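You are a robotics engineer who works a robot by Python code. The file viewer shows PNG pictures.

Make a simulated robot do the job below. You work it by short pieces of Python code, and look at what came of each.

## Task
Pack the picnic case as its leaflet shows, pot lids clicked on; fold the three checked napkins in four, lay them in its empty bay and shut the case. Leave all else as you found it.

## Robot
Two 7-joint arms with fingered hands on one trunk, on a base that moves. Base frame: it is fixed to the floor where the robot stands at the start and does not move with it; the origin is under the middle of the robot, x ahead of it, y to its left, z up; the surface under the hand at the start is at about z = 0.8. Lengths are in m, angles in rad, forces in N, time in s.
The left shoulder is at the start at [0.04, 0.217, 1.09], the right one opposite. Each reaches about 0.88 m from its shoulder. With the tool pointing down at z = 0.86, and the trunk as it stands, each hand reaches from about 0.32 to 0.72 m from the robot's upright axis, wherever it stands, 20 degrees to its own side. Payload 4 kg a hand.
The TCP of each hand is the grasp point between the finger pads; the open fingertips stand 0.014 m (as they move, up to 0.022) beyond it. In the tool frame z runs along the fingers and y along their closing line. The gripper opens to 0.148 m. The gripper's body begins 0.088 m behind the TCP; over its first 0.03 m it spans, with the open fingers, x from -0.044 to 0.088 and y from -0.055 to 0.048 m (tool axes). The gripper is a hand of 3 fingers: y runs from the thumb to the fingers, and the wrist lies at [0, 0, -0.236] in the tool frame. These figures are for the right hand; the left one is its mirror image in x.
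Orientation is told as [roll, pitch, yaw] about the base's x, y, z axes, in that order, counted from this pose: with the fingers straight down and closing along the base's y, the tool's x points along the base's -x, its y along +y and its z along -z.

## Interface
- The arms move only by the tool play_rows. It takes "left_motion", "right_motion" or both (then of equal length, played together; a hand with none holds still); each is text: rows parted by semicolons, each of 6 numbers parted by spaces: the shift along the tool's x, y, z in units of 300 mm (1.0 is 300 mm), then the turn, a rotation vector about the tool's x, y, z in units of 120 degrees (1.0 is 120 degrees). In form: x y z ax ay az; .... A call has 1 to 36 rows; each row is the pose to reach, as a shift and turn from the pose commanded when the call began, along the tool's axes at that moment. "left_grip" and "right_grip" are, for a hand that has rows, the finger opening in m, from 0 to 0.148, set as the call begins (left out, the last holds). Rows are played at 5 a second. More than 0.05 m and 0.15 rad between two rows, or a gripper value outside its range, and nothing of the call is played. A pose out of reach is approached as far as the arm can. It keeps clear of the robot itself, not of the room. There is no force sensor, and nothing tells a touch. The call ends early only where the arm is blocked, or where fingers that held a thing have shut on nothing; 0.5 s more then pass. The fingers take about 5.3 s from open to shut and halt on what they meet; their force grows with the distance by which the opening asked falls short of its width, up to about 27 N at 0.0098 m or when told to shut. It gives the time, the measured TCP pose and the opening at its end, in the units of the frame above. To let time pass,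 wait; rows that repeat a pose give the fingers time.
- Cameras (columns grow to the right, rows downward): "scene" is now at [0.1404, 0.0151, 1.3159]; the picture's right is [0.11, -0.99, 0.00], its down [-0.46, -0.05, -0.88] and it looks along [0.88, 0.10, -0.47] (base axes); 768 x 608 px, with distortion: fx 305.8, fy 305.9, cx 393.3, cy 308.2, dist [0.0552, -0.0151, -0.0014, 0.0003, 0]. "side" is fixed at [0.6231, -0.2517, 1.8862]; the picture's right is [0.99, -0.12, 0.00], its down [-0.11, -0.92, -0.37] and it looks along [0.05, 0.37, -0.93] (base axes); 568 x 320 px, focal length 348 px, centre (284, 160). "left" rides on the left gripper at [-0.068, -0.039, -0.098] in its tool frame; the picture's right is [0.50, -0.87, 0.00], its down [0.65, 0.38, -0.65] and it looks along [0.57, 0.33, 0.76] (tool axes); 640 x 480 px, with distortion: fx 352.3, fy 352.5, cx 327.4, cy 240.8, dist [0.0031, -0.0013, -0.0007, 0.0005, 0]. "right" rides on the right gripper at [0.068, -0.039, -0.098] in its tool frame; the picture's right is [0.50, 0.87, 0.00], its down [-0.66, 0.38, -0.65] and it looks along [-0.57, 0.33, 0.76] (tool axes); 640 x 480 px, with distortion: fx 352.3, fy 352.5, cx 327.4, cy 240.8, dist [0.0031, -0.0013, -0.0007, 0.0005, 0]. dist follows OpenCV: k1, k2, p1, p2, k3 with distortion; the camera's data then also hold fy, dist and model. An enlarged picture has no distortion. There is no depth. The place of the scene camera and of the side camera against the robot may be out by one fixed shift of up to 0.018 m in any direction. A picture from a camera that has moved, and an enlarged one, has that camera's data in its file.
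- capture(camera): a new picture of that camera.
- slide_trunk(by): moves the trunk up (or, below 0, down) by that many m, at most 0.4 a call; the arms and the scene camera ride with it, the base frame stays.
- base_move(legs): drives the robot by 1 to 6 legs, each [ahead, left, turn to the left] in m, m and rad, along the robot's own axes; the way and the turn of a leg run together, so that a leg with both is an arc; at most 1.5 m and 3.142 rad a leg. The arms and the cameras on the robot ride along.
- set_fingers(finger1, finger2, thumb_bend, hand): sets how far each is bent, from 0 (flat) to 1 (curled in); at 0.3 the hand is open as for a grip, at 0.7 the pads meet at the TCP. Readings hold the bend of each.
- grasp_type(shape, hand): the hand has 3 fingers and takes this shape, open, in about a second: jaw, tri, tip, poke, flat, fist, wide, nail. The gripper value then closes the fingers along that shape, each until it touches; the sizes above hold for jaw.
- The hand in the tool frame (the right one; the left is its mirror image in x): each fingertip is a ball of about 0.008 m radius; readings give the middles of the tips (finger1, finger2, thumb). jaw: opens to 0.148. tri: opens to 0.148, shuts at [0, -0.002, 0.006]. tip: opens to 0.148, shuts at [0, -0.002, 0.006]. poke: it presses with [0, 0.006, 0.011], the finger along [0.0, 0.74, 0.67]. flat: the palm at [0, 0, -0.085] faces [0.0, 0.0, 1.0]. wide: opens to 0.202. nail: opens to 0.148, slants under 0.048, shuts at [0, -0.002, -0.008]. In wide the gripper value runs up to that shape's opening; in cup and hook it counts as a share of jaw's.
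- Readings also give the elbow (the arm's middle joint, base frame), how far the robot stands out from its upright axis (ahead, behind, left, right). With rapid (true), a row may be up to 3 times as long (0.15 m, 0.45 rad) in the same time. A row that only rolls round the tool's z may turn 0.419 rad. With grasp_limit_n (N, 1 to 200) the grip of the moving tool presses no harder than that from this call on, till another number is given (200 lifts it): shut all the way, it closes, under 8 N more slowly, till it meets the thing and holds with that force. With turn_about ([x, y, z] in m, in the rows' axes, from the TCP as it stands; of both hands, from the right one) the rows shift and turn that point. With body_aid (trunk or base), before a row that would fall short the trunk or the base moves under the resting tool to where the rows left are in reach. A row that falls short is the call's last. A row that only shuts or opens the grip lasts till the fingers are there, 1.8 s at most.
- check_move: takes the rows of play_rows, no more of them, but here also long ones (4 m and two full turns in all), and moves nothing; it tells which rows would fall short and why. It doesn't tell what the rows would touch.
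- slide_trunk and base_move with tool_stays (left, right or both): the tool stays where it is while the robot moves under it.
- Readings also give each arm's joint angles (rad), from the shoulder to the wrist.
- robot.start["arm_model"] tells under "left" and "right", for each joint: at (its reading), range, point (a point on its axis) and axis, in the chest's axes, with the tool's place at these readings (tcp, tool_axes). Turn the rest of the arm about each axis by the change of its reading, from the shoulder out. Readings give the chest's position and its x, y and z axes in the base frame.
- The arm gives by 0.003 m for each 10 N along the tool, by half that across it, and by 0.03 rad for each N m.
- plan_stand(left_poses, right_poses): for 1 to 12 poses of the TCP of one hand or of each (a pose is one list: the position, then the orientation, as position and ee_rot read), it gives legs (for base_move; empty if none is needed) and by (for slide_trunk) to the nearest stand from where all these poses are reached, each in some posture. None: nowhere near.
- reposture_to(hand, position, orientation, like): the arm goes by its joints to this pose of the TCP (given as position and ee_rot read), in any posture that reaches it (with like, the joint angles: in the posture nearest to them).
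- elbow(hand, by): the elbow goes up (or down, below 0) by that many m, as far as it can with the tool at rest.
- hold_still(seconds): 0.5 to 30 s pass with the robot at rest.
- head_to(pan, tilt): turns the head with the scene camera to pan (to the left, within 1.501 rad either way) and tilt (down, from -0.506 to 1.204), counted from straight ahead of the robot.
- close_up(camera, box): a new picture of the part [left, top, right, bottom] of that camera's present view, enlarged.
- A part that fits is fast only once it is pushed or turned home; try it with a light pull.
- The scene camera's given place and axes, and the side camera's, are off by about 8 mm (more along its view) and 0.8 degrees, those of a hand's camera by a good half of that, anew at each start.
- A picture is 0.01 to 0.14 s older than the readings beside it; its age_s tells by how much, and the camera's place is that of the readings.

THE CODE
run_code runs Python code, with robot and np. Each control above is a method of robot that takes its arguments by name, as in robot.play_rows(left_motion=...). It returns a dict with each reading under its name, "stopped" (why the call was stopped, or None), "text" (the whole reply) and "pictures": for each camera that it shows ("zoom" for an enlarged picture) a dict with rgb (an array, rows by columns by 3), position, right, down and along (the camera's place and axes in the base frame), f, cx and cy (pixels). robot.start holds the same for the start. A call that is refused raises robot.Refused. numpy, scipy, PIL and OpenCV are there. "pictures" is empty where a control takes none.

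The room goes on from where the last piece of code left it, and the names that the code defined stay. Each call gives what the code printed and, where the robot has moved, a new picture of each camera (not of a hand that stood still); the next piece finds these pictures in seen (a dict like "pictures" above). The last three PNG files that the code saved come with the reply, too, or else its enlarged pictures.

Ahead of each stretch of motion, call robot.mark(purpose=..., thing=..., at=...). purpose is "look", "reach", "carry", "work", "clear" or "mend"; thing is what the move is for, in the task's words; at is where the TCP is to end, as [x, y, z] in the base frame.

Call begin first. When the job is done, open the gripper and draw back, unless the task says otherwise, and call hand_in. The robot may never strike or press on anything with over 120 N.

Request:
begin()

```text
The code runs in /workdir/runs/start0.
t: 0.0
left_position: [0.3696, 0.369, 1.1536]
left_ee_rot: [-0.002, 0.002, 0.0]
left_grip_width: 0.1478
left_shape: jaw
left_bend: [0.3, 0.3, 0.3]
left_fingertips: [[-0.0714, 0.041, 0.0057], [0.0707, 0.0409, 0.006], [-0.0003, -0.082, 0.0056]]
left_joint angles: [-0.175, 2.325, 0.524, 1.726, -1.485, 2.056, -1.792]
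left_elbow: [0.111, 0.472, 1.343]
right_position: [0.3826, 0.0132, 1.1969]
right_ee_rot: [0.0, 0.002, -0.002]
right_grip_width: 0.1478
right_shape: jaw
right_bend: [0.3, 0.3, 0.3]
right_fingertips: [[0.071, 0.0408, 0.0063], [-0.0719, 0.0411, 0.0059], [-0.0004, -0.0822, 0.0059]]
right_joint angles: [2.311, 0.152, -1.484, 1.4, -1.73, 2.346, 2.087]
right_elbow: [0.308, -0.242, 1.339]
trunk travel left (down, up): [-0.26, 0.246]
robot x, y, heading: [0.0008, 0.0008, -0.006]
stands out: [0.47, 0.28, 0.56, 0.3]
chest position: [0.0038, 0.0017, 1.0896]
chest axes: [[1.0, 0.0, -0.0035], [0.0, 1.0, -0.0015], [0.0035, 0.0015, 1.0]]
head pan, tilt: [0.112, 0.482]
at 0 s; pictures: scene, right, left, side
```

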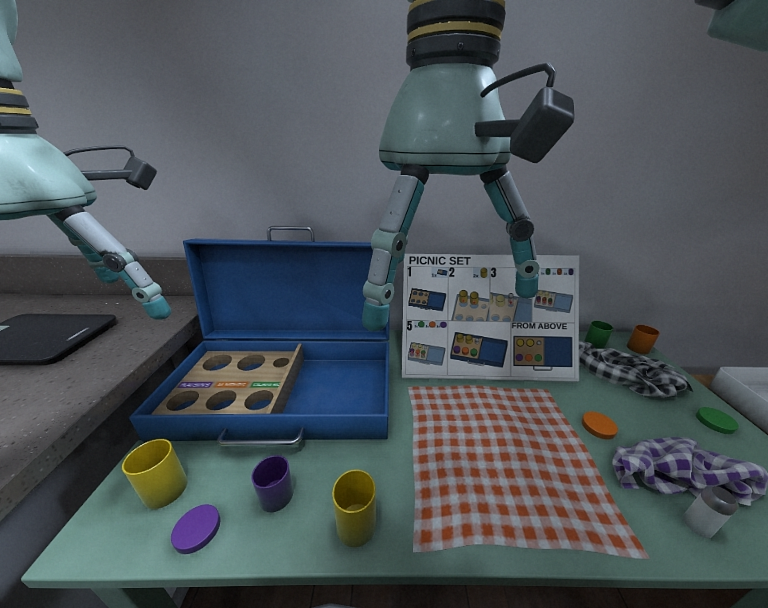

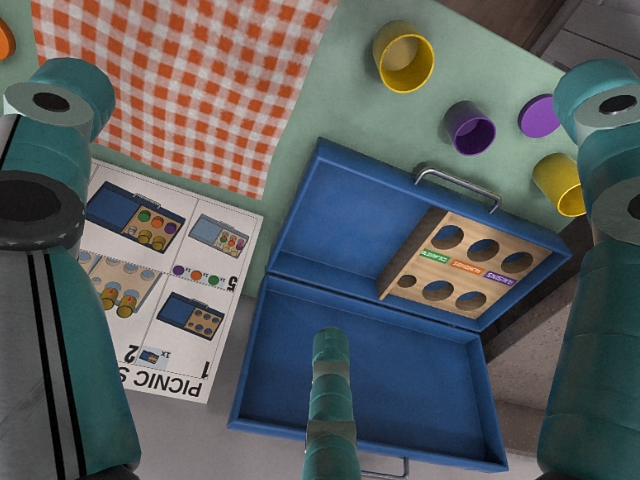

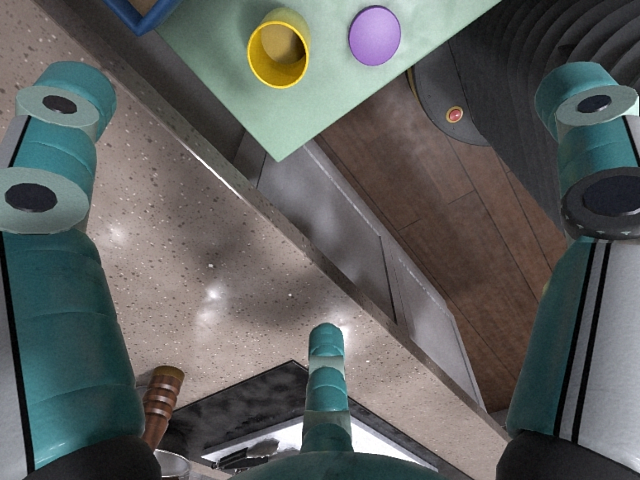

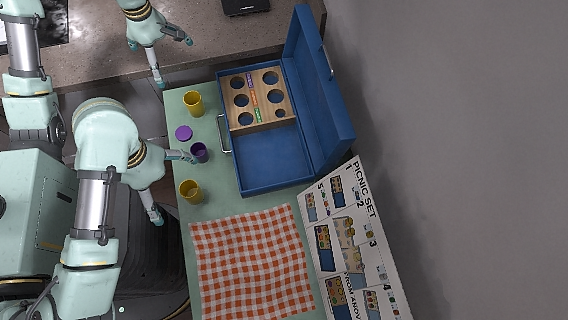

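```python
import numpy as np, cv2, os
from PIL import Image
print(os.getcwd())
print({k:(v if k not in('pictures','text') else None) for k,v in robot.start.items()})
for c,p in robot.start['pictures'].items():
    print(c,{k:v for k,v in p.items() if k!='rgb'})
r=robot.close_up(camera='scene',box=[395,245,590,390])
print(r['text'])
Image.fromarray(r['pictures']['zoom']['rgb']).save('z1.png')
r=robot.close_up(camera='right',box=[70,150,280,410])
Image.fromarray(r['pictures']['zoom']['rgb']).rotate(180).save('z2.png')
r=robot.close_up(camera='side',box=[290,150,420,320])
Image.fromarray(r['pictures']['zoom']['rgb']).rotate(90,expand=True).save('z3.png')
```

```text
/workdir/runs/start0
{'stopped': None, 'text': None, 't': 0.0, 'left_position': [0.3696, 0.369, 1.1536], 'left_ee_rot': [-0.002, 0.002, 0.0], 'left_grip_width': 0.1478, 'left_shape': 'jaw', 'left_bend': [0.3, 0.3, 0.3], 'left_fingertips': [[-0.0714, 0.041, 0.0057], [0.0707, 0.0409, 0.006], [-0.0003, -0.082, 0.0056]], 'left_joint angles': [-0.175, 2.325, 0.524, 1.726, -1.485, 2.056, -1.792], 'left_elbow': [0.111, 0.472, 1.343], 'right_position': [0.3826, 0.0132, 1.1969], 'right_ee_rot': [0.0, 0.002, -0.002], 'right_grip_width': 0.1478, 'right_shape': 'jaw', 'right_bend': [0.3, 0.3, 0.3], 'right_fingertips': [[0.071, 0.0408, 0.0063], [-0.0719, 0.0411, 0.0059], [-0.0004, -0.0822, 0.0059]], 'right_joint angles': [2.311, 0.152, -1.484, 1.4, -1.73, 2.346, 2.087], 'right_elbow': [0.308, -0.242, 1.339], 'trunk travel left (down, up)': [-0.26, 0.246], 'robot x, y, heading': [0.0008, 0.0008, -0.006], 'stands out': [0.47, 0.28, 0.56, 0.3], 'chest position': [0.0038, 0.0017, 1.0896], 'chest axes': [[1.0, 0.0, -0.0035], [0.0, 1.0, -0.0015], [0.0035, 0.0015, 1.0]], 'head pan, tilt': [0.112, 0.482], 'pictures': None, 'arm_model':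 {'left': {'at': [-0.17471, 2.32478, 0.52325, 1.72665, -1.4858, 2.056, -1.79333], 'range': [[-1.15192, 2.96706], [-0.40143, 2.56563], [-2.56563, 2.56563], [0.03491, 2.51327], [-2.86234, 2.86234], [-2.86234, 2.86234], [-3.00197, 3.00197]], 'point': [[0.0362, 0.1447, 0.0012], [0.0362, 0.2149, 0.0013], [0.049, 0.2946, 0.0753], [0.1063, 0.4704, 0.2544], [0.1929, 0.4503, 0.2846], [0.3603, 0.3651, 0.3042], [0.3606, 0.3652, 0.2492]], 'axis': [[0.0, -1.0, -0.0015], [0.9854, 0.0003, -0.1704], [-0.1166, -0.7279, -0.6757], [0.3848, 0.5941, -0.7064], [-0.8864, 0.4512, -0.1034], [-0.1931, 0.844, 0.5004], [-0.0052, -0.0015, 1.0]], 'slides': [False, False, False, False, False, False, False], 'tcp': [0.3615, 0.3655, 0.0685], 'tool_axes': [[-1.0, 0.0008, -0.0052], [0.0007, 1.0, 0.0015], [0.0052, 0.0015, -1.0]]}, 'right': {'at': [2.31134, 0.15132, -1.48353, 1.39958, -1.72997, 2.34642, 2.08706], 'range': [[-1.15192, 2.96706], [-0.40143, 2.56563], [-2.56563, 2.56563], [0.03491, 2.51327], [-2.86234, 2.86234], [-2.86234, 2.86234], [-3.00197, 3.00197]], 'point': [[0.0362, -0.1481, 0.0007], [0.0362, -0.2182, 0.0006], [0.1159, -0.2349, 0.0739], [0.3034, -0.2441, 0.2501], [0.3402, -0.1697, 0.2938], [0.3732, 0.0087, 0.3465], [0.3734, 0.0089, 0.2915]], 'axis': [[0.0, -1.0, -0.0015], [0.6772, 0.0011, -0.7358], [0.7274, -0.1518, 0.6693], [-0.6843, -0.0872, 0.724], [0.1747, 0.9443, 0.2788], [-0.424, 0.7555, -0.4994], [0.0043, 0.0035, -1.0]], 'slides': [False, False, False, False, False, False, False], 'tcp': [0.3742, 0.0095, 0.1108], 'tool_axes': [[-1.0, 0.0017, -0.0043], [0.0017, 1.0, 0.0035], [0.0043, 0.0035, -1.0]]}}}
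scene {'position': array([0.1404, 0.0151, 1.3159]), 'right': array([ 0.1118, -0.9937,  0.0011]), 'down': array([-0.4641, -0.0532, -0.8842]), 'along': array([ 0.8787,  0.0983, -0.4671]), 'f': 305.8, 'cx': 393.3, 'cy': 308.2, 'fy': 305.9, 'dist': array([ 0.0552, -0.0151, -0.0014,  0.0003,  0.    ]), 'model': 'radial', 'age_s': 0.031}
right {'position': array([ 0.3147, -0.0272,  1.2951]), 'right': array([-0.4992,  0.8665,  0.0013]), 'down': array([0.6569, 0.3775, 0.6527]), 'along': array([ 0.565 ,  0.3267, -0.7576]), 'f': 352.3, 'cx': 327.4, 'cy': 240.8, 'fy': 352.5, 'dist': array([ 0.0031, -0.0013, -0.0007,  0.0005,  0.    ]), 'model': 'radial', 'age_s': 0.024}
left {'position': array([0.4371, 0.3294, 1.2518]), 'right': array([-0.4997, -0.8662,  0.0021]), 'down': array([-0.6545,  0.3793,  0.654 ]), 'along': array([-0.5672,  0.3255, -0.7565]), 'f': 352.3, 'cx': 327.4, 'cy': 240.8, 'fy': 352.5, 'dist': array([ 0.0031, -0.0013, -0.0007,  0.0005,  0.    ]), 'model': 'radial', 'age_s': 0.054}
side {'position': array([ 0.6231, -0.2517,  1.8862]), 'right': array([ 0.9925, -0.122 ,  0.    ]), 'down': array([-0.1133, -0.9218, -0.3708]), 'along': array([ 0.0453,  0.3681, -0.9287]), 'f': 347.5, 'cx': 284.0, 'cy': 160.0, 'age_s': 0.042}
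4.02 times; it has an f, cx and cy of its own
at 0 s; pictures: z1.png, z2.png, z3.png
```

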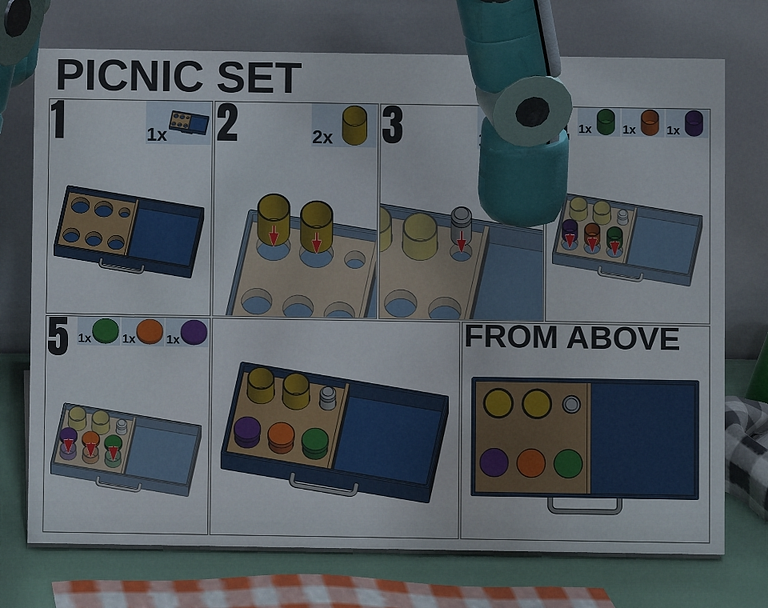

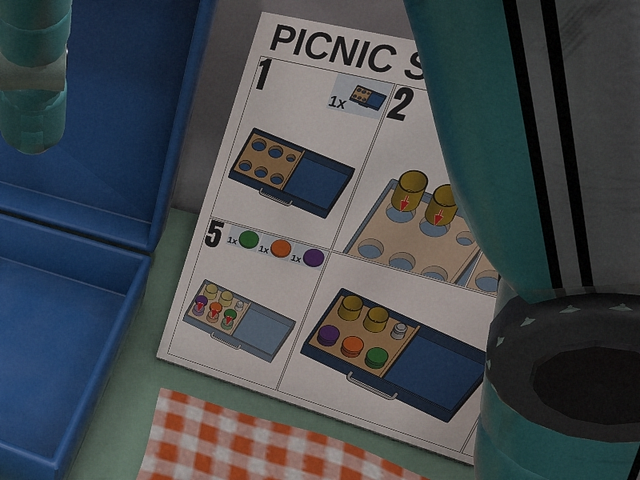

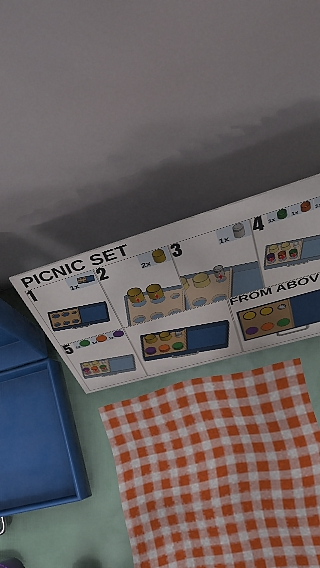

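```python
Z={}
def zoom(cam,box,name):
    r=robot.close_up(camera=cam,box=box)
    p=r['pictures']['zoom']; Z[name]=p
    Image.fromarray(p['rgb']).save(name+'.png')
    return p
zoom('scene',[560,300,768,465],'zr1')
zoom('scene',[560,400,768,565],'zr2')
zoom('scene',[110,330,400,560],'zl')
```

```text
at 0 s; pictures: zr1.png, zr2.png, zl.png
```

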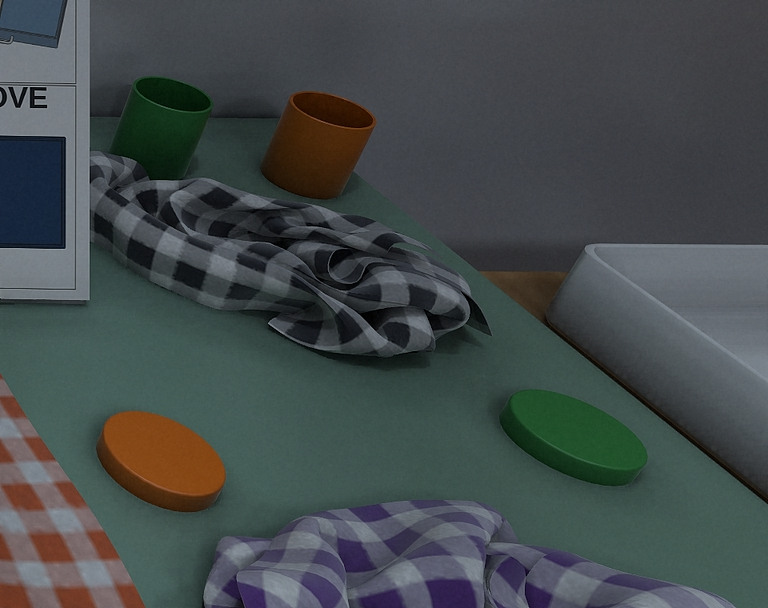

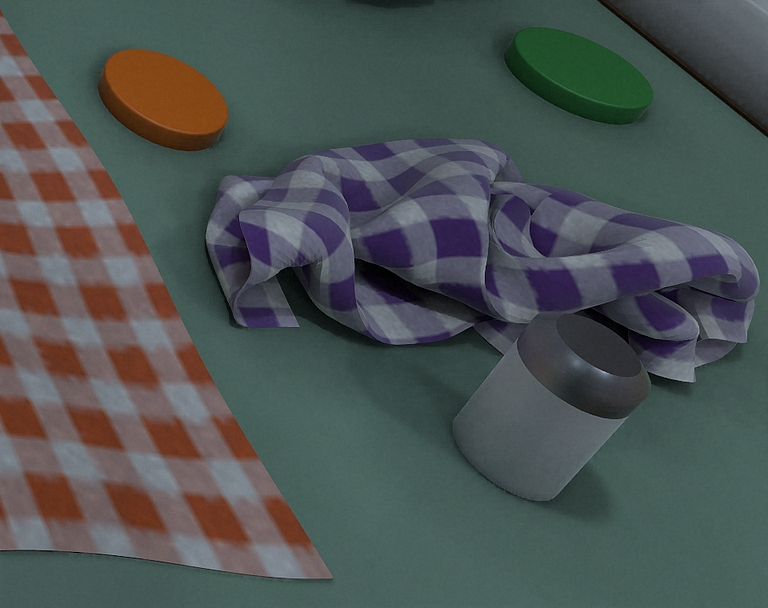

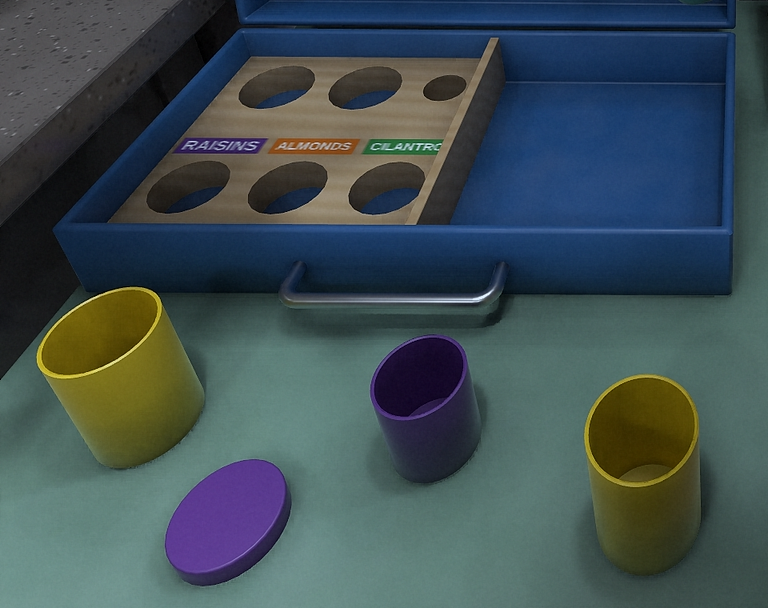

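```python
from scipy.spatial.transform import Rotation as Rot
from PIL import ImageDraw
np.set_printoptions(precision=4,suppress=True,linewidth=160)
def Kd(p):
    K=np.array([[p['f'],0,p['cx']],[0,p.get('fy',p['f']),p['cy']],[0,0,1.]])
    d=np.array(p.get('dist',np.zeros(5)),float) if p.get('dist') is not None else np.zeros(5)
    return K,d
def camR(p): return np.array([p['right'],p['down'],p['along']],float)
def ray(p,u,v):
    K,d=Kd(p)
    x=cv2.undistortPointsIter(np.array([[[u,v]]],float),K,d,None,None,(cv2.TERM_CRITERIA_COUNT|cv2.TERM_CRITERIA_EPS,50,1e-9))[0,0]
    r=camR(p).T@np.array([x[0],x[1],1.]); return np.array(p['position'],float),r/np.linalg.norm(r)
def hit(p,u,v,z):
    o,r=ray(p,u,v); return o+r*(z-o[2])/r[2]
def proj(p,X):
    X=np.atleast_2d(np.array(X,float)); K,d=Kd(p)
    Xc=(X-np.array(p['position']))@camR(p).T
    uv,_=cv2.projectPoints(Xc,np.zeros(3),np.zeros(3),K,d); return uv[:,0]
def tri(obs):
    A=np.zeros((3,3));b=np.zeros(3);rs=[]
    for p,u,v in obs:
        o,r=ray(p,u,v);M=np.eye(3)-np.outer(r,r);A+=M;b+=M@o;rs.append((o,M))
    X=np.linalg.solve(A,b); return X,[round(float(np.linalg.norm(M@(X-o))),4) for o,M in rs]
S0=robot.start['pictures']
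zoom('side',[150,50,330,230],'zs1')
zoom('right',[300,130,580,340],'zh1')
zoom('right',[350,0,620,225],'zh2')
for n in Z: print(n,{k:v for k,v in Z[n].items() if k!='rgb'},Z[n]['rgb'].shape)
```

```text
zr1 {'position': array([0.1404, 0.0151, 1.3159]), 'right': array([ 0.1118, -0.9937,  0.0011]), 'down': array([-0.4641, -0.0532, -0.8842]), 'along': array([ 0.8787,  0.0983, -0.4671]), 'f': 1153.4, 'cx': -597.1, 'cy': 29.8, 'age_s': 0.031} (608, 768, 3)
zr2 {'position': array([0.1404, 0.0151, 1.3159]), 'right': array([ 0.1118, -0.9937,  0.0011]), 'down': array([-0.4641, -0.0532, -0.8842]), 'along': array([ 0.8787,  0.0983, -0.4671]), 'f': 1162.5, 'cx': -601.1, 'cy': -335.1, 'age_s': 0.031} (608, 768, 3)
zl {'position': array([0.1404, 0.0151, 1.3159]), 'right': array([ 0.1118, -0.9937,  0.0011]), 'down': array([-0.4641, -0.0532, -0.8842]), 'along': array([ 0.8787,  0.0983, -0.4671]), 'f': 830.2, 'cx': 746.9, 'cy': -58.3, 'age_s': 0.031} (608, 768, 3)
zs1 {'position': array([ 0.6231, -0.2517,  1.8862]), 'right': array([ 0.9925, -0.122 ,  0.    ]), 'down': array([-0.1133, -0.9218, -0.3708]), 'along': array([ 0.0453,  0.3681, -0.9287]), 'f': 617.7, 'cx': 362.2, 'cy': 195.6, 'age_s': 0.042} (320, 568, 3)
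zh1 {'position': array([ 0.3147, -0.0272,  1.2951]), 'right': array([-0.4992,  0.8665,  0.0013]), 'down': array([0.6569, 0.3775, 0.6527]), 'along': array([ 0.565 ,  0.3267, -0.7576]), 'f': 806.0, 'cx': 62.9, 'cy': 252.9, 'age_s': 0.024} (480, 640, 3)
zh2 {'position': array([ 0.3147, -0.0272,  1.2951]), 'right': array([-0.4992,  0.8665,  0.0013]), 'down': array([0.6569, 0.3775, 0.6527]), 'along': array([ 0.565 ,  0.3267, -0.7576]), 'f': 753.5, 'cx': -16.1, 'cy': 513.3, 'age_s': 0.024} (480, 640, 3)
at 0 s; pictures: zs1.png, zh1.png, zh2.png
```

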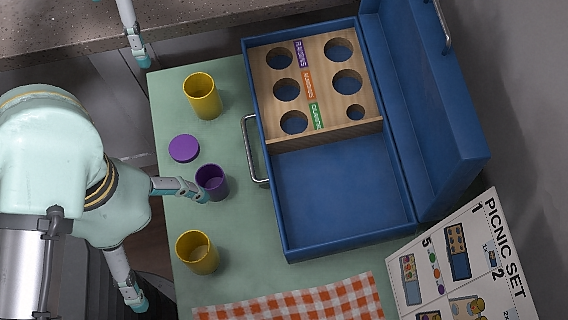

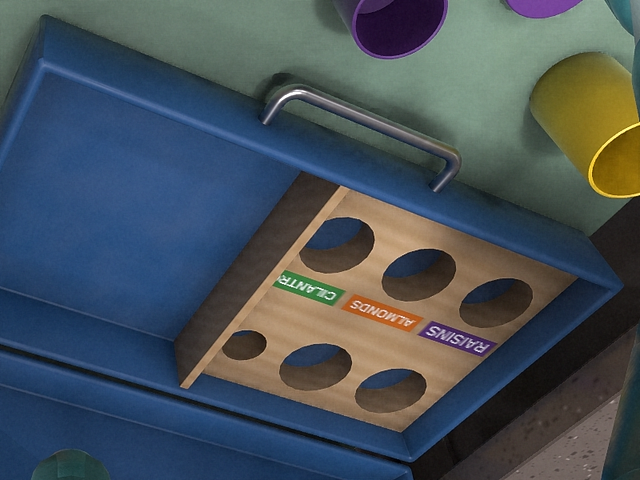

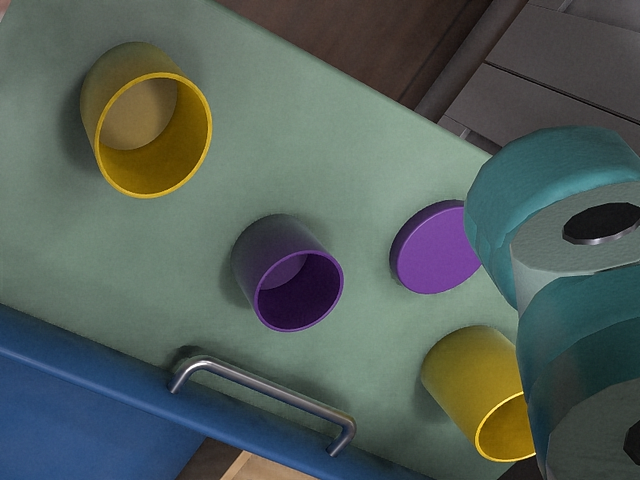

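```python
zoom('left',[210,0,450,180],'zh3')
zl,zs1,zh1,zh2,zh3=[Z[k] for k in('zl','zs1','zh1','zh2','zh3')]
P={'holeP':[(zl,188.5,186.5),(zs1,279,58),(zh1,496,302.5)],
'holeO':[(zl,287.5,187),(zs1,286.5,89.5),(zh1,419,275)],
'holeG':[(zl,388,188),(zs1,294,122),(zh1,337,245)],
'holeC1':[(zl,277,87),(zs1,338.5,49.5),(zh1,391,390)],
'holeC2':[(zl,365,88),(zs1,347,81.5),(zh1,315.5,367)],
'holeS':[(zl,445,88),(zs1,356,112),(zh1,244,345)],
'cupR':[(zl,641.5,431),(zs1,192.5,246),(zh2,153.5,135)],
'potP':[(zl,419,377),(zs1,210,176),(zh2,298.5,291.5)],
'cupL':[(zl,100,333),(zs1,198.5,85),(S0['left'],278,55)],
'lidP':[(zl,227,517),(zs1,184,147.5),(S0['left'],375,36)],
'tablecorner':[(S0['scene'],21,579),(zs1,146.5,73),(S0['left'],278,161)],
'caseFRtop':[(zl,731,231),(zs1,285,252),(zh1,41,65)],
'caseFLtop':[(zl,54,228),(zs1,241.5,39),(zh1,623,288)],
'caseFRbot':[(zl,731,294),(zs1,288,264),(zh1,44,15)],
'divback':[(zl,495,38),(zs1,382,118),(zh1,185,387)],
}
for k,o in P.items(): print(k,*tri(o))
```

```text
holeP [0.5372 0.468  0.8642] [0.0127, 0.0111, 0.0181]
holeO [0.5465 0.3972 0.8624] [0.0128, 0.0114, 0.0179]
holeG [0.5556 0.3258 0.8604] [0.0127, 0.0107, 0.0179]
holeC1 [0.6559 0.4777 0.8604] [0.0142, 0.0115, 0.0191]
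holeC2 [0.6653 0.4034 0.859 ] [0.014, 0.0108, 0.0181]
holeS [0.6753 0.3364 0.8569] [0.0142, 0.011, 0.0182]
cupR [0.3733 0.089  0.9091] [0.0099, 0.011, 0.015]
potP [0.4006 0.2201 0.8891] [0.0101, 0.011, 0.0159]
cupL [0.3963 0.3985 0.9118] [0.0049, 0.0097, 0.0094]
lidP [0.3499 0.3169 0.833 ] [0.0077, 0.0111, 0.0108]
tablecorner [0.2784 0.4897 0.8338] [0.0033, 0.0088, 0.0063]
caseFRtop [0.5243 0.0674 0.8824] [0.0118, 0.0088, 0.0157]
caseFLtop [0.4695 0.5005 0.8921] [0.0113, 0.0117, 0.0174]
caseFRbot [0.5224 0.0659 0.8225] [0.0131, 0.0109, 0.0168]
divback [0.7208 0.3063 0.8797] [0.0147, 0.0115, 0.0184]
at 0 s; pictures: zh3.png
```

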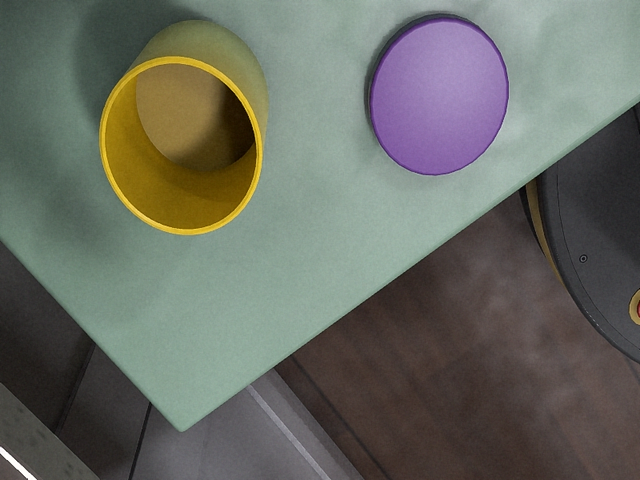

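```python
sc=S0['scene']; zr1,zr2=Z['zr1'],Z['zr2']
zt=0.82
for k,(p,u,v,z) in {'napFL':(sc,415,552,zt),'napFR':(sc,647,557,zt),'napBR':(sc,547,390,zt),'napBL':(sc,408,387,zt),
 'potG top':(zr1,172,95,zt+.065),'potO top':(zr1,333,110,zt+.065),'lidO':(zr1,163,453,zt+.012),'lidG':(zr1,578,431,zt+.012),
 'shaker top':(zr2,597,343,zt+.065),'tableBR':(zr1,283,118,zt),'tableRedge':(zr1,760,500,zt),'tableFront':(sc,700,583,zt),'tableFL':(sc,21,579,zt),
 'leafL':(sc,402,378,zt),'leafR':(sc,579,381,zt),'blk corner1':(zr1,268,322,zt),'blk corner2':(zr1,491,336,zt),'pur c1':(zr2,298,326,zt),'pur c2':(zr2,694,381,zt)}.items():
    print(k,hit(p,u,v,z))
def toolR(rpy): return Rot.from_euler('xyz',rpy).as_matrix()@np.diag([-1.,1,-1])
st=robot.start
for h in('left','right'):
    R=toolR(st[h+'_ee_rot']);p0=np.array(st[h+'_position'])
    tips=p0+np.array(st[h+'_fingertips'])@R.T
    print(h,tips)
    for c in('scene','side',h): print(c,proj(S0[c],tips))
def overlay(p,pts,name,scale=1,col=(255,0,0),r=3,lines=False):
    im=Image.fromarray(p['rgb']).resize((int(p['rgb'].shape[1]*scale),int(p['rgb'].shape[0]*scale)),Image.LANCZOS);d=ImageDraw.Draw(im)
    uv=(proj(p,pts)+0.5)*scale-0.5
    for u,v in uv: d.ellipse([u-r,v-r,u+r,v+r],outline=col)
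    im.save(name); return im
zoom('scene',[350,220,560,345],'zf1')
zoom('side',[120,0,230,110],'zf2')
zoom('side',[120,130,230,240],'zf3')
```

```text
napFL [0.3661 0.0101 0.82  ]
napFR [ 0.3998 -0.2991  0.82  ]
napBR [ 0.7155 -0.2737  0.82  ]
napBL [0.6867 0.0415 0.82  ]
potG top [ 0.914  -0.4583  0.885 ]
potO top [ 0.9052 -0.562   0.885 ]
lidO [ 0.619  -0.3374  0.832 ]
lidG [ 0.6604 -0.5683  0.832 ]
shaker top [ 0.4578 -0.4049  0.885 ]
tableBR [ 1.0029 -0.6017  0.82  ]
tableRedge [ 0.6332 -0.6406  0.82  ]
tableFront [ 0.3778 -0.3481  0.82  ]
tableFL [0.2847 0.5073 0.82  ]
leafL [0.7162 0.0581 0.82  ]
leafR [ 0.7567 -0.3574  0.82  ]
blk corner1 [ 0.7474 -0.4594  0.82  ]
blk corner2 [ 0.7496 -0.5887  0.82  ]
pur c1 [ 0.4992 -0.3434  0.82  ]
pur c2 [ 0.4924 -0.496   0.82  ]
left [[0.441  0.41   1.1477]
 [0.2989 0.4099 1.1477]
 [0.3699 0.287  1.1482]]
scene [[ 95.1233 298.0409]
 [-74.0766 374.9137]
 [142.4255 335.9716]]
side [[185.3647  40.9963]
 [131.0944  46.3096]
 [157.694   82.6261]]
left [[ 80.5486 103.0406]
 [325.7381 342.416 ]
 [568.5849 103.4455]]
right [[ 0.3117  0.0541  1.1907]
 [ 0.4546  0.0542  1.1909]
 [ 0.3828 -0.069   1.191 ]]
scene [[364.8388 350.0674]
 [389.8417 274.4164]
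 [523.0172 310.9444]]
side [[122.2783 165.2455]
 [189.3016 157.6808]
 [154.9184 217.7144]]
right [[571.7592 106.6557]
 [328.4391 344.9439]
 [ 88.166  107.9999]]
at 0 s; pictures: zf1.png, zf2.png, zf3.png
```

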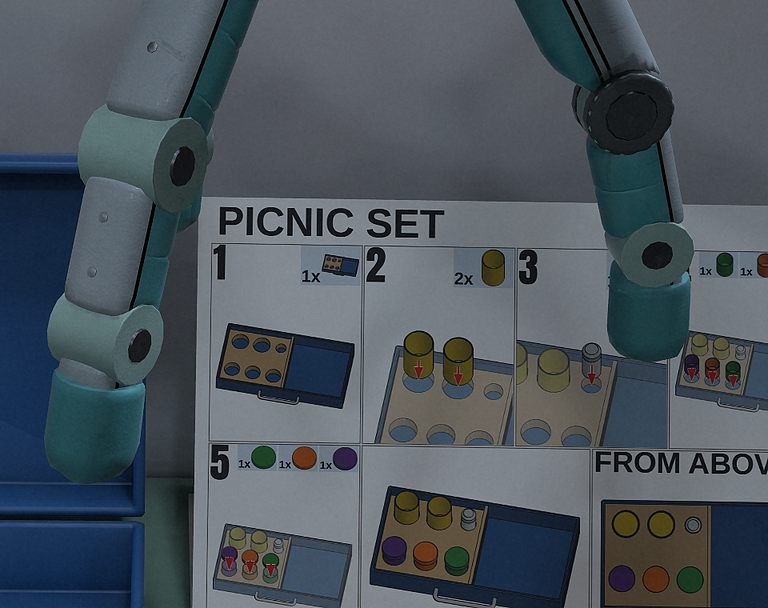

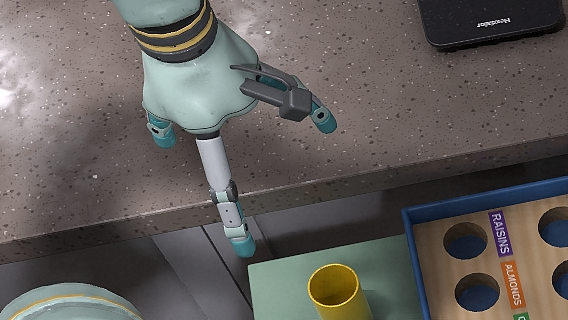

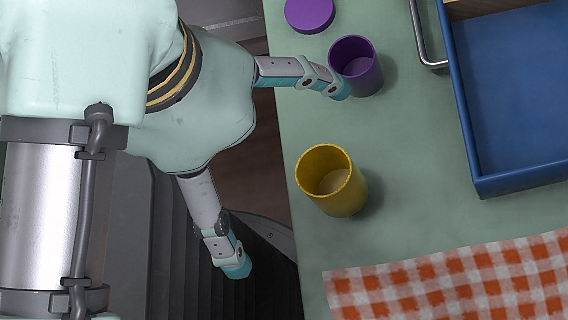

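```python
def montage(items,name,cols=2):
    ims=[Image.fromarray(i) if isinstance(i,np.ndarray) else i for i in items]
    w=max(i.width for i in ims);h=max(i.height for i in ims)
    rows=(len(ims)+cols-1)//cols
    M=Image.new('RGB',(w*cols,h*rows))
    for k,i in enumerate(ims): M.paste(i,((k%cols)*w,(k//cols)*h))
    M.save(name)
def zq(cam,box,name):
    p=robot.close_up(camera=cam,box=box)['pictures']['zoom']; p['cam']=cam; Z[name]=p; return p
for n,c in dict(zr1='scene',zr2='scene',zl='scene',zs1='side',zh1='right',zh2='right',zh3='left',zf1='scene',zf2='side',zf3='side').items(): Z[n]['cam']=c
for c in S0: S0[c]['cam']=c
a=[zq('right',[0,30,200,180],'r_a'),zq('right',[440,30,640,180],'r_b'),zq('right',[270,300,390,390],'r_c')]
b=[zq('left',[0,30,200,180],'l_a'),zq('left',[440,30,640,180],'l_b'),zq('left',[270,300,390,390],'l_c')]
montage([p['rgb'] for p in a],'m1.png');montage([p['rgb'] for p in b],'m2.png')
zoom('scene',[110,250,210,330],'zf4')['cam']='scene'
```

```text
at 0 s; pictures: m1.png, m2.png, zf4.png
```

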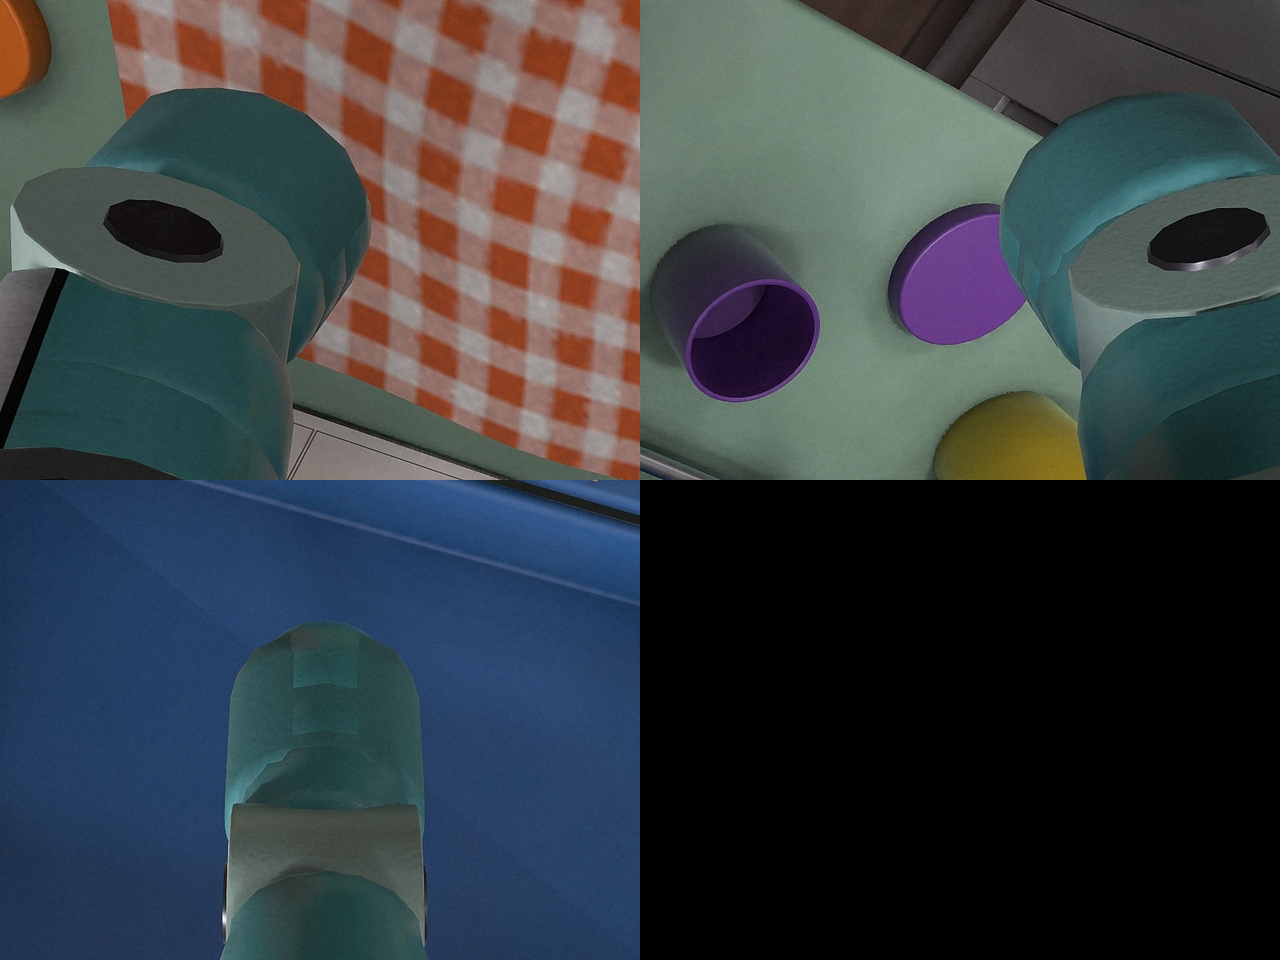

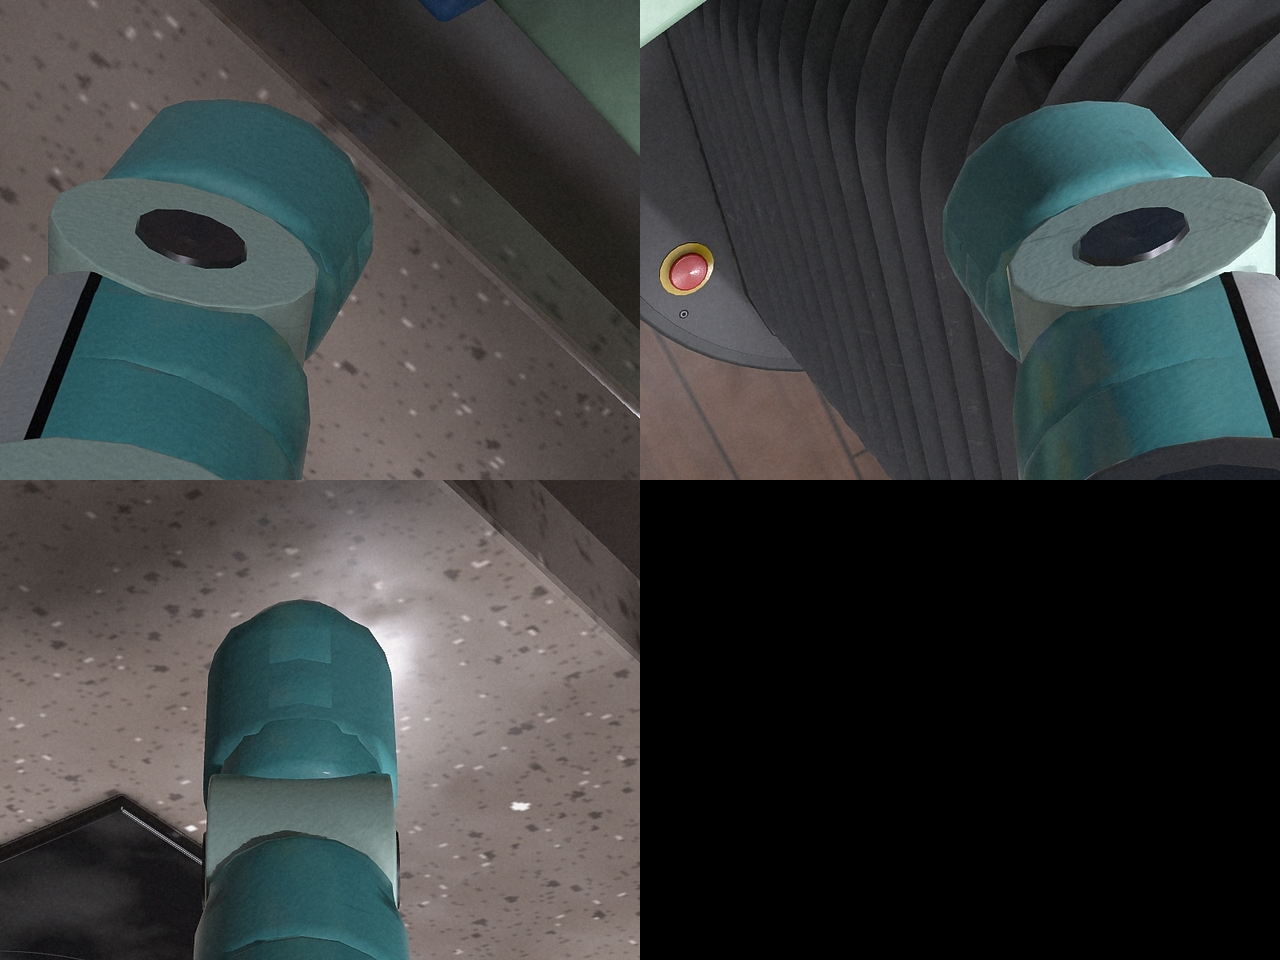

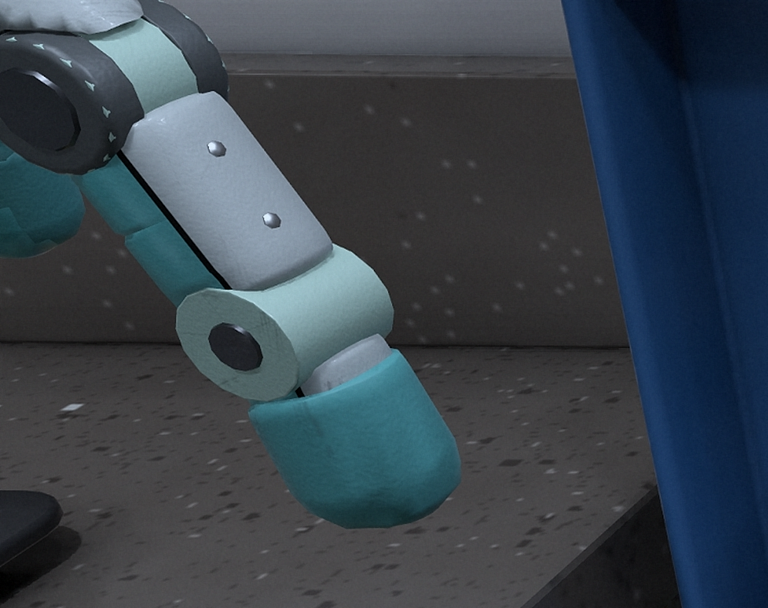

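```python
from scipy.optimize import least_squares
from scipy.ndimage import map_coordinates, gaussian_filter
CAL={c:np.zeros(6) for c in('scene','side','left','right')}; CAL['shift']=np.zeros(3)
STAND={0:np.zeros(3)}   # told base frame -> room frame corrections (x,y,yaw)
def standT(s,ST=None):
    x,y,a=(ST or STAND)[s]; return Rot.from_euler('z',a).as_matrix(),np.array([x,y,0.])
def cor(p,C=None,ST=None,room=True):
    C=C or CAL; c=C[p['cam']]; R=camR(p)
    U,_,Vt=np.linalg.svd(R);R=U@Vt
    pos=np.array(p['position'],float)+R.T@c[:3]
    if p['cam'] in('scene','side'): pos=pos+C['shift']
    R2=Rot.from_rotvec(c[3:]).as_matrix()@R
    if room and p['cam']!='side':
        Rs,ts=standT(p.get('stand',0),ST); pos=Rs@pos+ts; R2=R2@Rs.T
    q=dict(p);q.update(position=pos,right=R2[0],down=R2[1],along=R2[2]); return q
def ell_edges(p,c,a,b,ang,w=5,n=48,sign=0,mask=None,it=2):
    """refine an ellipse (px) by colour gradient; returns edge points"""
    img=gaussian_filter(p['rgb'].astype(float),(0.8,0.8,0))
    for _ in range(it):
        t=np.linspace(0,2*np.pi,n,endpoint=False);ca,sa=np.cos(ang),np.sin(ang);M=np.array([[ca,-sa],[sa,ca]])
        pts=np.array(c)+(M@np.array([a*np.cos(t),b*np.sin(t)])).T
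        nr=(M@np.array([b*np.cos(t),a*np.sin(t)])).T;nr/=np.linalg.norm(nr,axis=1)[:,None]
        out=edge_search(img,pts,nr,w,sign)
        if mask is not None: out=out[mask(out)]
        keep=np.ones(len(out),bool)
        for _ in range(4):
            (cx,cy),(A,B),an=cv2.fitEllipse(out[keep].astype(np.float32))
            an=np.radians(an);M=np.array([[np.cos(an),-np.sin(an)],[np.sin(an),np.cos(an)]])
            q=(out-[cx,cy])@M;d=(np.hypot(q[:,0]/(A/2),q[:,1]/(B/2))-1)*min(A,B)/2
            keep=np.abs(d)<max(0.6,2.0*np.median(np.abs(d))*1.48)
        c,a,b,ang=(cx,cy),A/2,B/2,an;w=max(2,w/2)
    return out[keep]
def edge_search(img,pts,nr,w,sign=0):
    s=np.arange(-w,w+.01,0.25);Q=pts[:,None,:]+s[None,:,None]*nr[:,None,:]
    V=np.stack([map_coordinates(img[...,k],[Q[...,1],Q[...,0]],order=1,mode='nearest') for k in range(3)],-1)
    G=V[:,4:]-V[:,:-4]
    g=np.linalg.norm(G,axis=-1)
    if sign: g=g*(sign*G.sum(-1)>0)
    g=gaussian_filter(g,(0,1.5))
    k=g.argmax(1);return pts+s[2:-2][k][:,None]*nr
def circ3(c,r,n=48):
    t=np.linspace(0,2*np.pi,n,endpoint=False);return np.array(c)+r*np.stack([np.cos(t),np.sin(t),0*t],1)
def circ_edges(p,u,v,z,r,w=5,sign=0,mask=None):
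    q=cor(p);c=hit(q,u,v,z);uv=proj(q,circ3(c,r))
    (cx,cy),(A,B),an=cv2.fitEllipse(uv.astype(np.float32))
    return ell_edges(p,(u,v),A/2,B/2,np.radians(an),w=w,sign=sign,mask=mask)
def draw(p,ptsl,scale=1):
    im=Image.fromarray(p['rgb']).resize((int(p['rgb'].shape[1]*scale),int(p['rgb'].shape[0]*scale)),Image.LANCZOS);d=ImageDraw.Draw(im)
    for pts in ptsl:
        for u,v in (np.atleast_2d(pts)+.5)*scale-.5: d.ellipse([u-1,v-1,u+1,v+1],fill=(255,0,0))
    return im
# finger observations: (picture, hand readings, finger index, side(+1/-1/0 ball), u, v, sigma px)
def handstate(r,h): return (np.array(r[h+'_position']),toolR(r[h+'_ee_rot']),np.array(r[h+'_fingertips']))
HL,HR=handstate(st,'left'),handstate(st,'right')
def fingerpt(H,i,side,fp):
    p0,R,tips=H;t=tips[i];rad=np.array([t[0],t[1],0]);rad/=np.linalg.norm(rad);tan=np.cross([0,0,1],rad)
    if side==0: x=t+np.array([0,0,fp[3]])
    else: x=t+fp[0]*rad-np.array([0,0,fp[1]])+side*fp[2]*tan
    return p0+R@x
FO=[]
def addcap(p,H,i,u,v,sg):
    fp=[0,.018,.009,0]
    d=[np.linalg.norm(fingerpt(H,i,s,fp)-p['position']) for s in(1,-1)]
    FO.append((p,H,i,1 if d[0]<d[1] else -1,u,v,sg))
addcap(Z['r_a'],HR,2,164,229,6);addcap(Z['r_b'],HR,0,568,237,6)
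addcap(Z['l_a'],HL,0,191,236,6);addcap(Z['l_b'],HL,2,492,235,6)
addcap(Z['zf1'],HR,0,141,345,4);addcap(Z['zf1'],HR,2,657,255,4);addcap(Z['zf4'],HL,2,235,346,5)
for p,H,ul,ur,v in((Z['r_c'],HR,224,427,425),(Z['l_c'],HL,205,399,393)):
    us=[proj(p,fingerpt(H,1,s,[0,.018,.009,0]))[0,0] for s in(1,-1)]
    s=1 if us[0]<us[1] else -1
    FO.append((p,H,1,s,ul,v,6));FO.append((p,H,1,-s,ur,v,6))
FO+=[(Z['zf1'],HR,0,0,94,437,7),(Z['zf1'],HR,2,0,649,322,7),(Z['zf4'],HL,2,0,375,455,12),(Z['r_c'],HR,1,0,326,238,12),(Z['l_c'],HL,1,0,300,215,12),
 (Z['zf2'],HL,0,0,326,124,2),(Z['zf2'],HL,1,0,165,139,2),(Z['zf2'],HL,2,0,244,248,2),(Z['zf3'],HR,1,0,341,91,2),(Z['zf3'],HR,2,0,239,268,2)]
PO=[] # (picture,name,u,v,sigma)
LM={}
for k,o in P.items():
    LM[k]=tri(o)[0]
    for p,u,v in o: PO.append((p,k,u,v,1.5))
CO=[];CI={}
FP=np.array([0,.018,.009,0.])
def ba(verbose=True,loss='soft_l1'):
    global FP
    cams=['scene','side','left','right'];ln=sorted({o[1] for o in PO});cn=sorted({o[1] for o in CO});sn=[s for s in STAND if s!=0]
    x0=np.concatenate([CAL[c] for c in cams]+[CAL['shift'],FP]+[STAND[s] for s in sn]+[LM[k] for k in ln]+[CI[k] for k in cn])
    def unpack(x):
        C={c:x[6*i:6*i+6] for i,c in enumerate(cams)};C['shift']=x[24:27];fp=x[27:31];o=31
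        ST={0:np.zeros(3)}
        for s in sn: ST[s]=x[o:o+3];o+=3
        L={}
        for k in ln: L[k]=x[o:o+3];o+=3
        Cc={}
        for k in cn: Cc[k]=x[o:o+4];o+=4
        return C,fp,ST,L,Cc
    rays={}
    for j,(p,k,e,sg) in enumerate(CO):
        K,d=Kd(p);xy=cv2.undistortPoints(e.reshape(-1,1,2).astype(float),K,d)[:,0];rays[j]=np.c_[xy,np.ones(len(xy))]
    def res(x,det=False):
        C,fp,ST,L,Cc=unpack(x);r=[];cache={};D=[]
        def cq(p):
            if id(p) not in cache: cache[id(p)]=cor(p,C,ST)
            return cache[id(p)]
        for p,H,i,s,u,v,sg in FO:
            Rs,ts=standT(p.get('stand',0),ST)
            e=(proj(cq(p),Rs@fingerpt(H,i,s,fp)+ts)[0]-[u,v]);r.append(e/sg);D.append(('F',p['cam'],i,s,e.round(1)))
        for p,k,u,v,sg in PO:
            e=(proj(cq(p),L[k])[0]-[u,v]);r.append(e/sg);D.append(('P',p['cam'],k,e.round(1)))
        for j,(p,k,e,sg) in enumerate(CO):
            q=cq(p);d=rays[j]@camR(q);c=Cc[k];X=q['position']+d*((c[2]-q['position'][2])/d[:,2])[:,None]
            dd=(np.hypot(X[:,0]-c[0],X[:,1]-c[1])-c[3])*p['f']/np.linalg.norm(c[:3]-q['position'])
            r.append(dd/sg/np.sqrt(len(dd)/6));D.append(('C',p['cam'],k,round(float(np.sqrt((dd**2).mean())),2)))
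        if det: return D
        for c in cams:
            f=1 if c in('scene','side') else .6
            r.append(C[c]/(f*np.array([.005,.005,.009,.009,.009,.009])))
        r.append(C['shift']/.01);r.append((fp-[0,.018,.009,0])/[.003,.005,.003,.0015])
        for s in sn: r.append(ST[s]/[.03,.03,.03])
        return np.concatenate(r)
    s=least_squares(res,x0,loss=loss,f_scale=2.,x_scale=0.01)
    C,fp,ST,L,Cc=unpack(s.x);CAL.update(C);FP=fp;STAND.update(ST);LM.update(L);CI.update(Cc)
    if verbose:
        print('cost',s.cost);print({k:v.round(4) for k,v in CAL.items()},FP,STAND)
        if verbose>1:
            for d in res(s.x,True): print(d)
        for k in ln: print(k,LM[k])
        for k in cn: print(k,CI[k])
ba(2)
```

```text
cost 12.887792296613455
{'scene': array([ 0.0013,  0.0055, -0.0028,  0.0061, -0.0006,  0.0108]), 'side': array([-0.0006, -0.0038, -0.0014, -0.0036, -0.0044,  0.0021]), 'left': array([-0.0006,  0.0016,  0.0001, -0.0017, -0.    ,  0.0004]), 'right': array([-0.0003,  0.0007,  0.0053,  0.0035,  0.0051,  0.0025]), 'shift': array([-0.0151,  0.0068, -0.0094])} [-0.0038  0.0205  0.0086  0.0001] {0: array([0., 0., 0.])}
('F', 'right', 2, 1, array([3.4, 4.7]))
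('F', 'right', 0, -1, array([ 1. , -7.1]))
('F', 'left', 0, 1, array([-3.7,  0.3]))
('F', 'left', 2, -1, array([1.4, 4. ]))
('F', 'scene', 0, -1, array([1.1, 0.7]))
('F', 'scene', 2, 1, array([ 1.7, -0.9]))
('F', 'scene', 2, 1, array([-0.5,  1.4]))
('F', 'right', 1, 1, array([-0.9,  0.5]))
('F', 'right', 1, -1, array([-2.9,  1.9]))
('F', 'left', 1, 1, array([-0.4, -2.7]))
('F', 'left', 1, -1, array([ 2.1, -2.4]))
('F', 'scene', 0, 0, array([ 1.4, -2.2]))
('F', 'scene', 2, 0, array([-2.4,  0.4]))
('F', 'scene', 2, 0, array([-5.1,  4.5]))
('F', 'right', 1, 0, array([-3.2,  2.2]))
('F', 'left', 1, 0, array([ 3.3, -2.5]))
('F', 'side', 0, 0, array([-0.2,  0.5]))
('F', 'side', 1, 0, array([1.1, 0.5]))
('F', 'side', 2, 0, array([ 0.8, -1.4]))
('F', 'side', 1, 0, array([-1.1, -0.7]))
('F', 'side', 2, 0, array([-0. , -0.2]))
('P', 'scene', 'holeP', array([0.2, 0.2]))
('P', 'side', 'holeP', array([-0. , -0.2]))
('P', 'right', 'holeP', array([0.1, 0.2]))
('P', 'scene', 'holeO', array([0.3, 0.2]))
('P', 'side', 'holeO', array([-0.1, -0.4]))
('P', 'right', 'holeO', array([0.1, 0.2]))
('P', 'scene', 'holeG', array([-0.3, -0. ]))
('P', 'side', 'holeG', array([-0.2,  0.4]))
('P', 'right', 'holeG', array([-0.3,  0.1]))
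('P', 'scene', 'holeC1', array([0.3, 0.5]))
('P', 'side', 'holeC1', array([-0.3, -0.4]))
('P', 'right', 'holeC1', array([0. , 0.4]))
('P', 'scene', 'holeC2', array([0.5, 0.2]))
('P', 'side', 'holeC2', array([ 0.3, -0.2]))
('P', 'right', 'holeC2', array([0.5, 0.1]))
('P', 'scene', 'holeS', array([0.3, 0.3]))
('P', 'side', 'holeS', array([-0.1, -0.3]))
('P', 'right', 'holeS', array([0.1, 0.2]))
('P', 'scene', 'cupR', array([0.2, 0.1]))
('P', 'side', 'cupR', array([-0.2,  0.9]))
('P', 'right', 'cupR', array([0.3, 0.4]))
('P', 'scene', 'potP', array([-0.2,  0. ]))
('P', 'side', 'potP', array([-0.3,  0.6]))
('P', 'right', 'potP', array([-0.1,  0.2]))
('P', 'scene', 'cupL', array([ 0.3, -0.1]))
('P', 'side', 'cupL', array([0.3, 0.4]))
('P', 'left', 'cupL', array([-0.2,  0.8]))
('P', 'scene', 'lidP', array([-0.1, -0. ]))
('P', 'side', 'lidP', array([0.2, 0.3]))
('P', 'left', 'lidP', array([ 0.1, -0. ]))
('P', 'scene', 'tablecorner', array([-0.2, -0.1]))
('P', 'side', 'tablecorner', array([0.4, 0.3]))
('P', 'left', 'tablecorner', array([0.1, 0.1]))
('P', 'scene', 'caseFRtop', array([-1.1, -1.1]))
('P', 'side', 'caseFRtop', array([0.7, 1.5]))
('P', 'right', 'caseFRtop', array([-0.1, -1. ]))
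('P', 'scene', 'caseFLtop', array([-0.3, -0.6]))
('P', 'side', 'caseFLtop', array([-0.6, -1. ]))
('P', 'right', 'caseFLtop', array([-0.5, -0.8]))
('P', 'scene', 'caseFRbot', array([-0.3, -0.1]))
('P', 'side', 'caseFRbot', array([ 0. , -0.1]))
('P', 'right', 'caseFRbot', array([-0.2, -0.2]))
('P', 'scene', 'divback', array([0.1, 0.4]))
('P', 'side', 'divback', array([-0.5, -0.9]))
('P', 'right', 'divback', array([-0.3,  0.2]))
caseFLtop [0.4657 0.5256 0.8642]
caseFRbot [0.5175 0.0726 0.805 ]
caseFRtop [0.5201 0.0736 0.8653]
cupL [0.385 0.414 0.883]
cupR [0.367  0.0981 0.8844]
divback [0.7178 0.3172 0.8634]
holeC1 [0.6548 0.4956 0.838 ]
holeC2 [0.6644 0.4188 0.8376]
holeG [0.5527 0.3398 0.838 ]
holeO [0.5443 0.4152 0.8375]
holeP [0.5351 0.4891 0.8378]
holeS [0.6732 0.3489 0.8377]
lidP [0.3373 0.3258 0.809 ]
potP [0.3951 0.2344 0.8617]
tablecorner [0.2612 0.5118 0.7974]
at 0 s; pictures: none, as the robot has not moved
```

```python
R0={'holeP':.028,'holeO':.028,'holeG':.028,'holeC1':.031,'holeC2':.031,'holeS':.02,'cupR':.03,'cupL':.03,'potP':.027,'lidP':.03}
ims={}
obs={k:[(p,u,v) for p,u,v in o if p is not zs1 and p is not S0['left']] for k,o in P.items() if k in R0}
obs['cupL'].append((zh3,181,145));obs['lidP'].append((zh3,439,97))
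CO=[]
for k,o in obs.items():
    CI[k]=np.r_[LM[k],R0[k]]
    for p,u,v in o:
        sign=-1 if k.startswith('cup') else 0
        e=circ_edges(p,u,v,LM[k][2],R0[k],w=6,sign=sign);CO.append((p,k,e,0.6));ims.setdefault(id(p),(p,[]))[1].append(e)
montage([draw(p,e) for p,e in ims.values()],'m1.png')
ba(1)
```

```text
cost 34.53978814798741
{'scene': array([ 0.0014,  0.0059, -0.0034,  0.0103, -0.0034,  0.0104]), 'side': array([-0.0003, -0.0045, -0.0022, -0.0011, -0.0045,  0.0021]), 'left': array([-0.001 ,  0.0019, -0.0005, -0.0042, -0.0026,  0.0006]), 'right': array([0.    , 0.001 , 0.0049, 0.0011, 0.0066, 0.0018]), 'shift': array([-0.0148,  0.0075, -0.0081])} [-0.0034  0.0204  0.0086  0.0003] {0: array([0., 0., 0.])}
caseFLtop [0.4658 0.5259 0.8623]
caseFRbot [0.5179 0.0721 0.8014]
caseFRtop [0.5204 0.0732 0.8624]
cupL [0.3849 0.4142 0.881 ]
cupR [0.3666 0.098  0.882 ]
divback [0.7187 0.317  0.8607]
holeC1 [0.6554 0.4956 0.8354]
holeC2 [0.6651 0.4187 0.8349]
holeG [0.553  0.34   0.8355]
holeO [0.5446 0.4154 0.8351]
holeP [0.5354 0.4894 0.8354]
holeS [0.674  0.3489 0.8349]
lidP [0.3366 0.3258 0.807 ]
potP [0.3949 0.2348 0.8593]
tablecorner [0.2604 0.512  0.7955]
cupL [0.3853 0.4134 0.8833 0.029 ]
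cupR [0.3677 0.0981 0.8835 0.029 ]
holeC1 [0.6573 0.497  0.8347 0.0303]
holeC2 [0.6664 0.4191 0.8348 0.0303]
holeG [0.5544 0.3413 0.8346 0.0273]
holeO [0.5456 0.4159 0.8346 0.0273]
holeP [0.5368 0.4906 0.8347 0.0273]
holeS [0.6743 0.3492 0.835  0.0183]
lidP [0.3368 0.3257 0.8108 0.0285]
potP [0.3959 0.2347 0.859  0.0244]
at 0 s; pictures: m1.png
```

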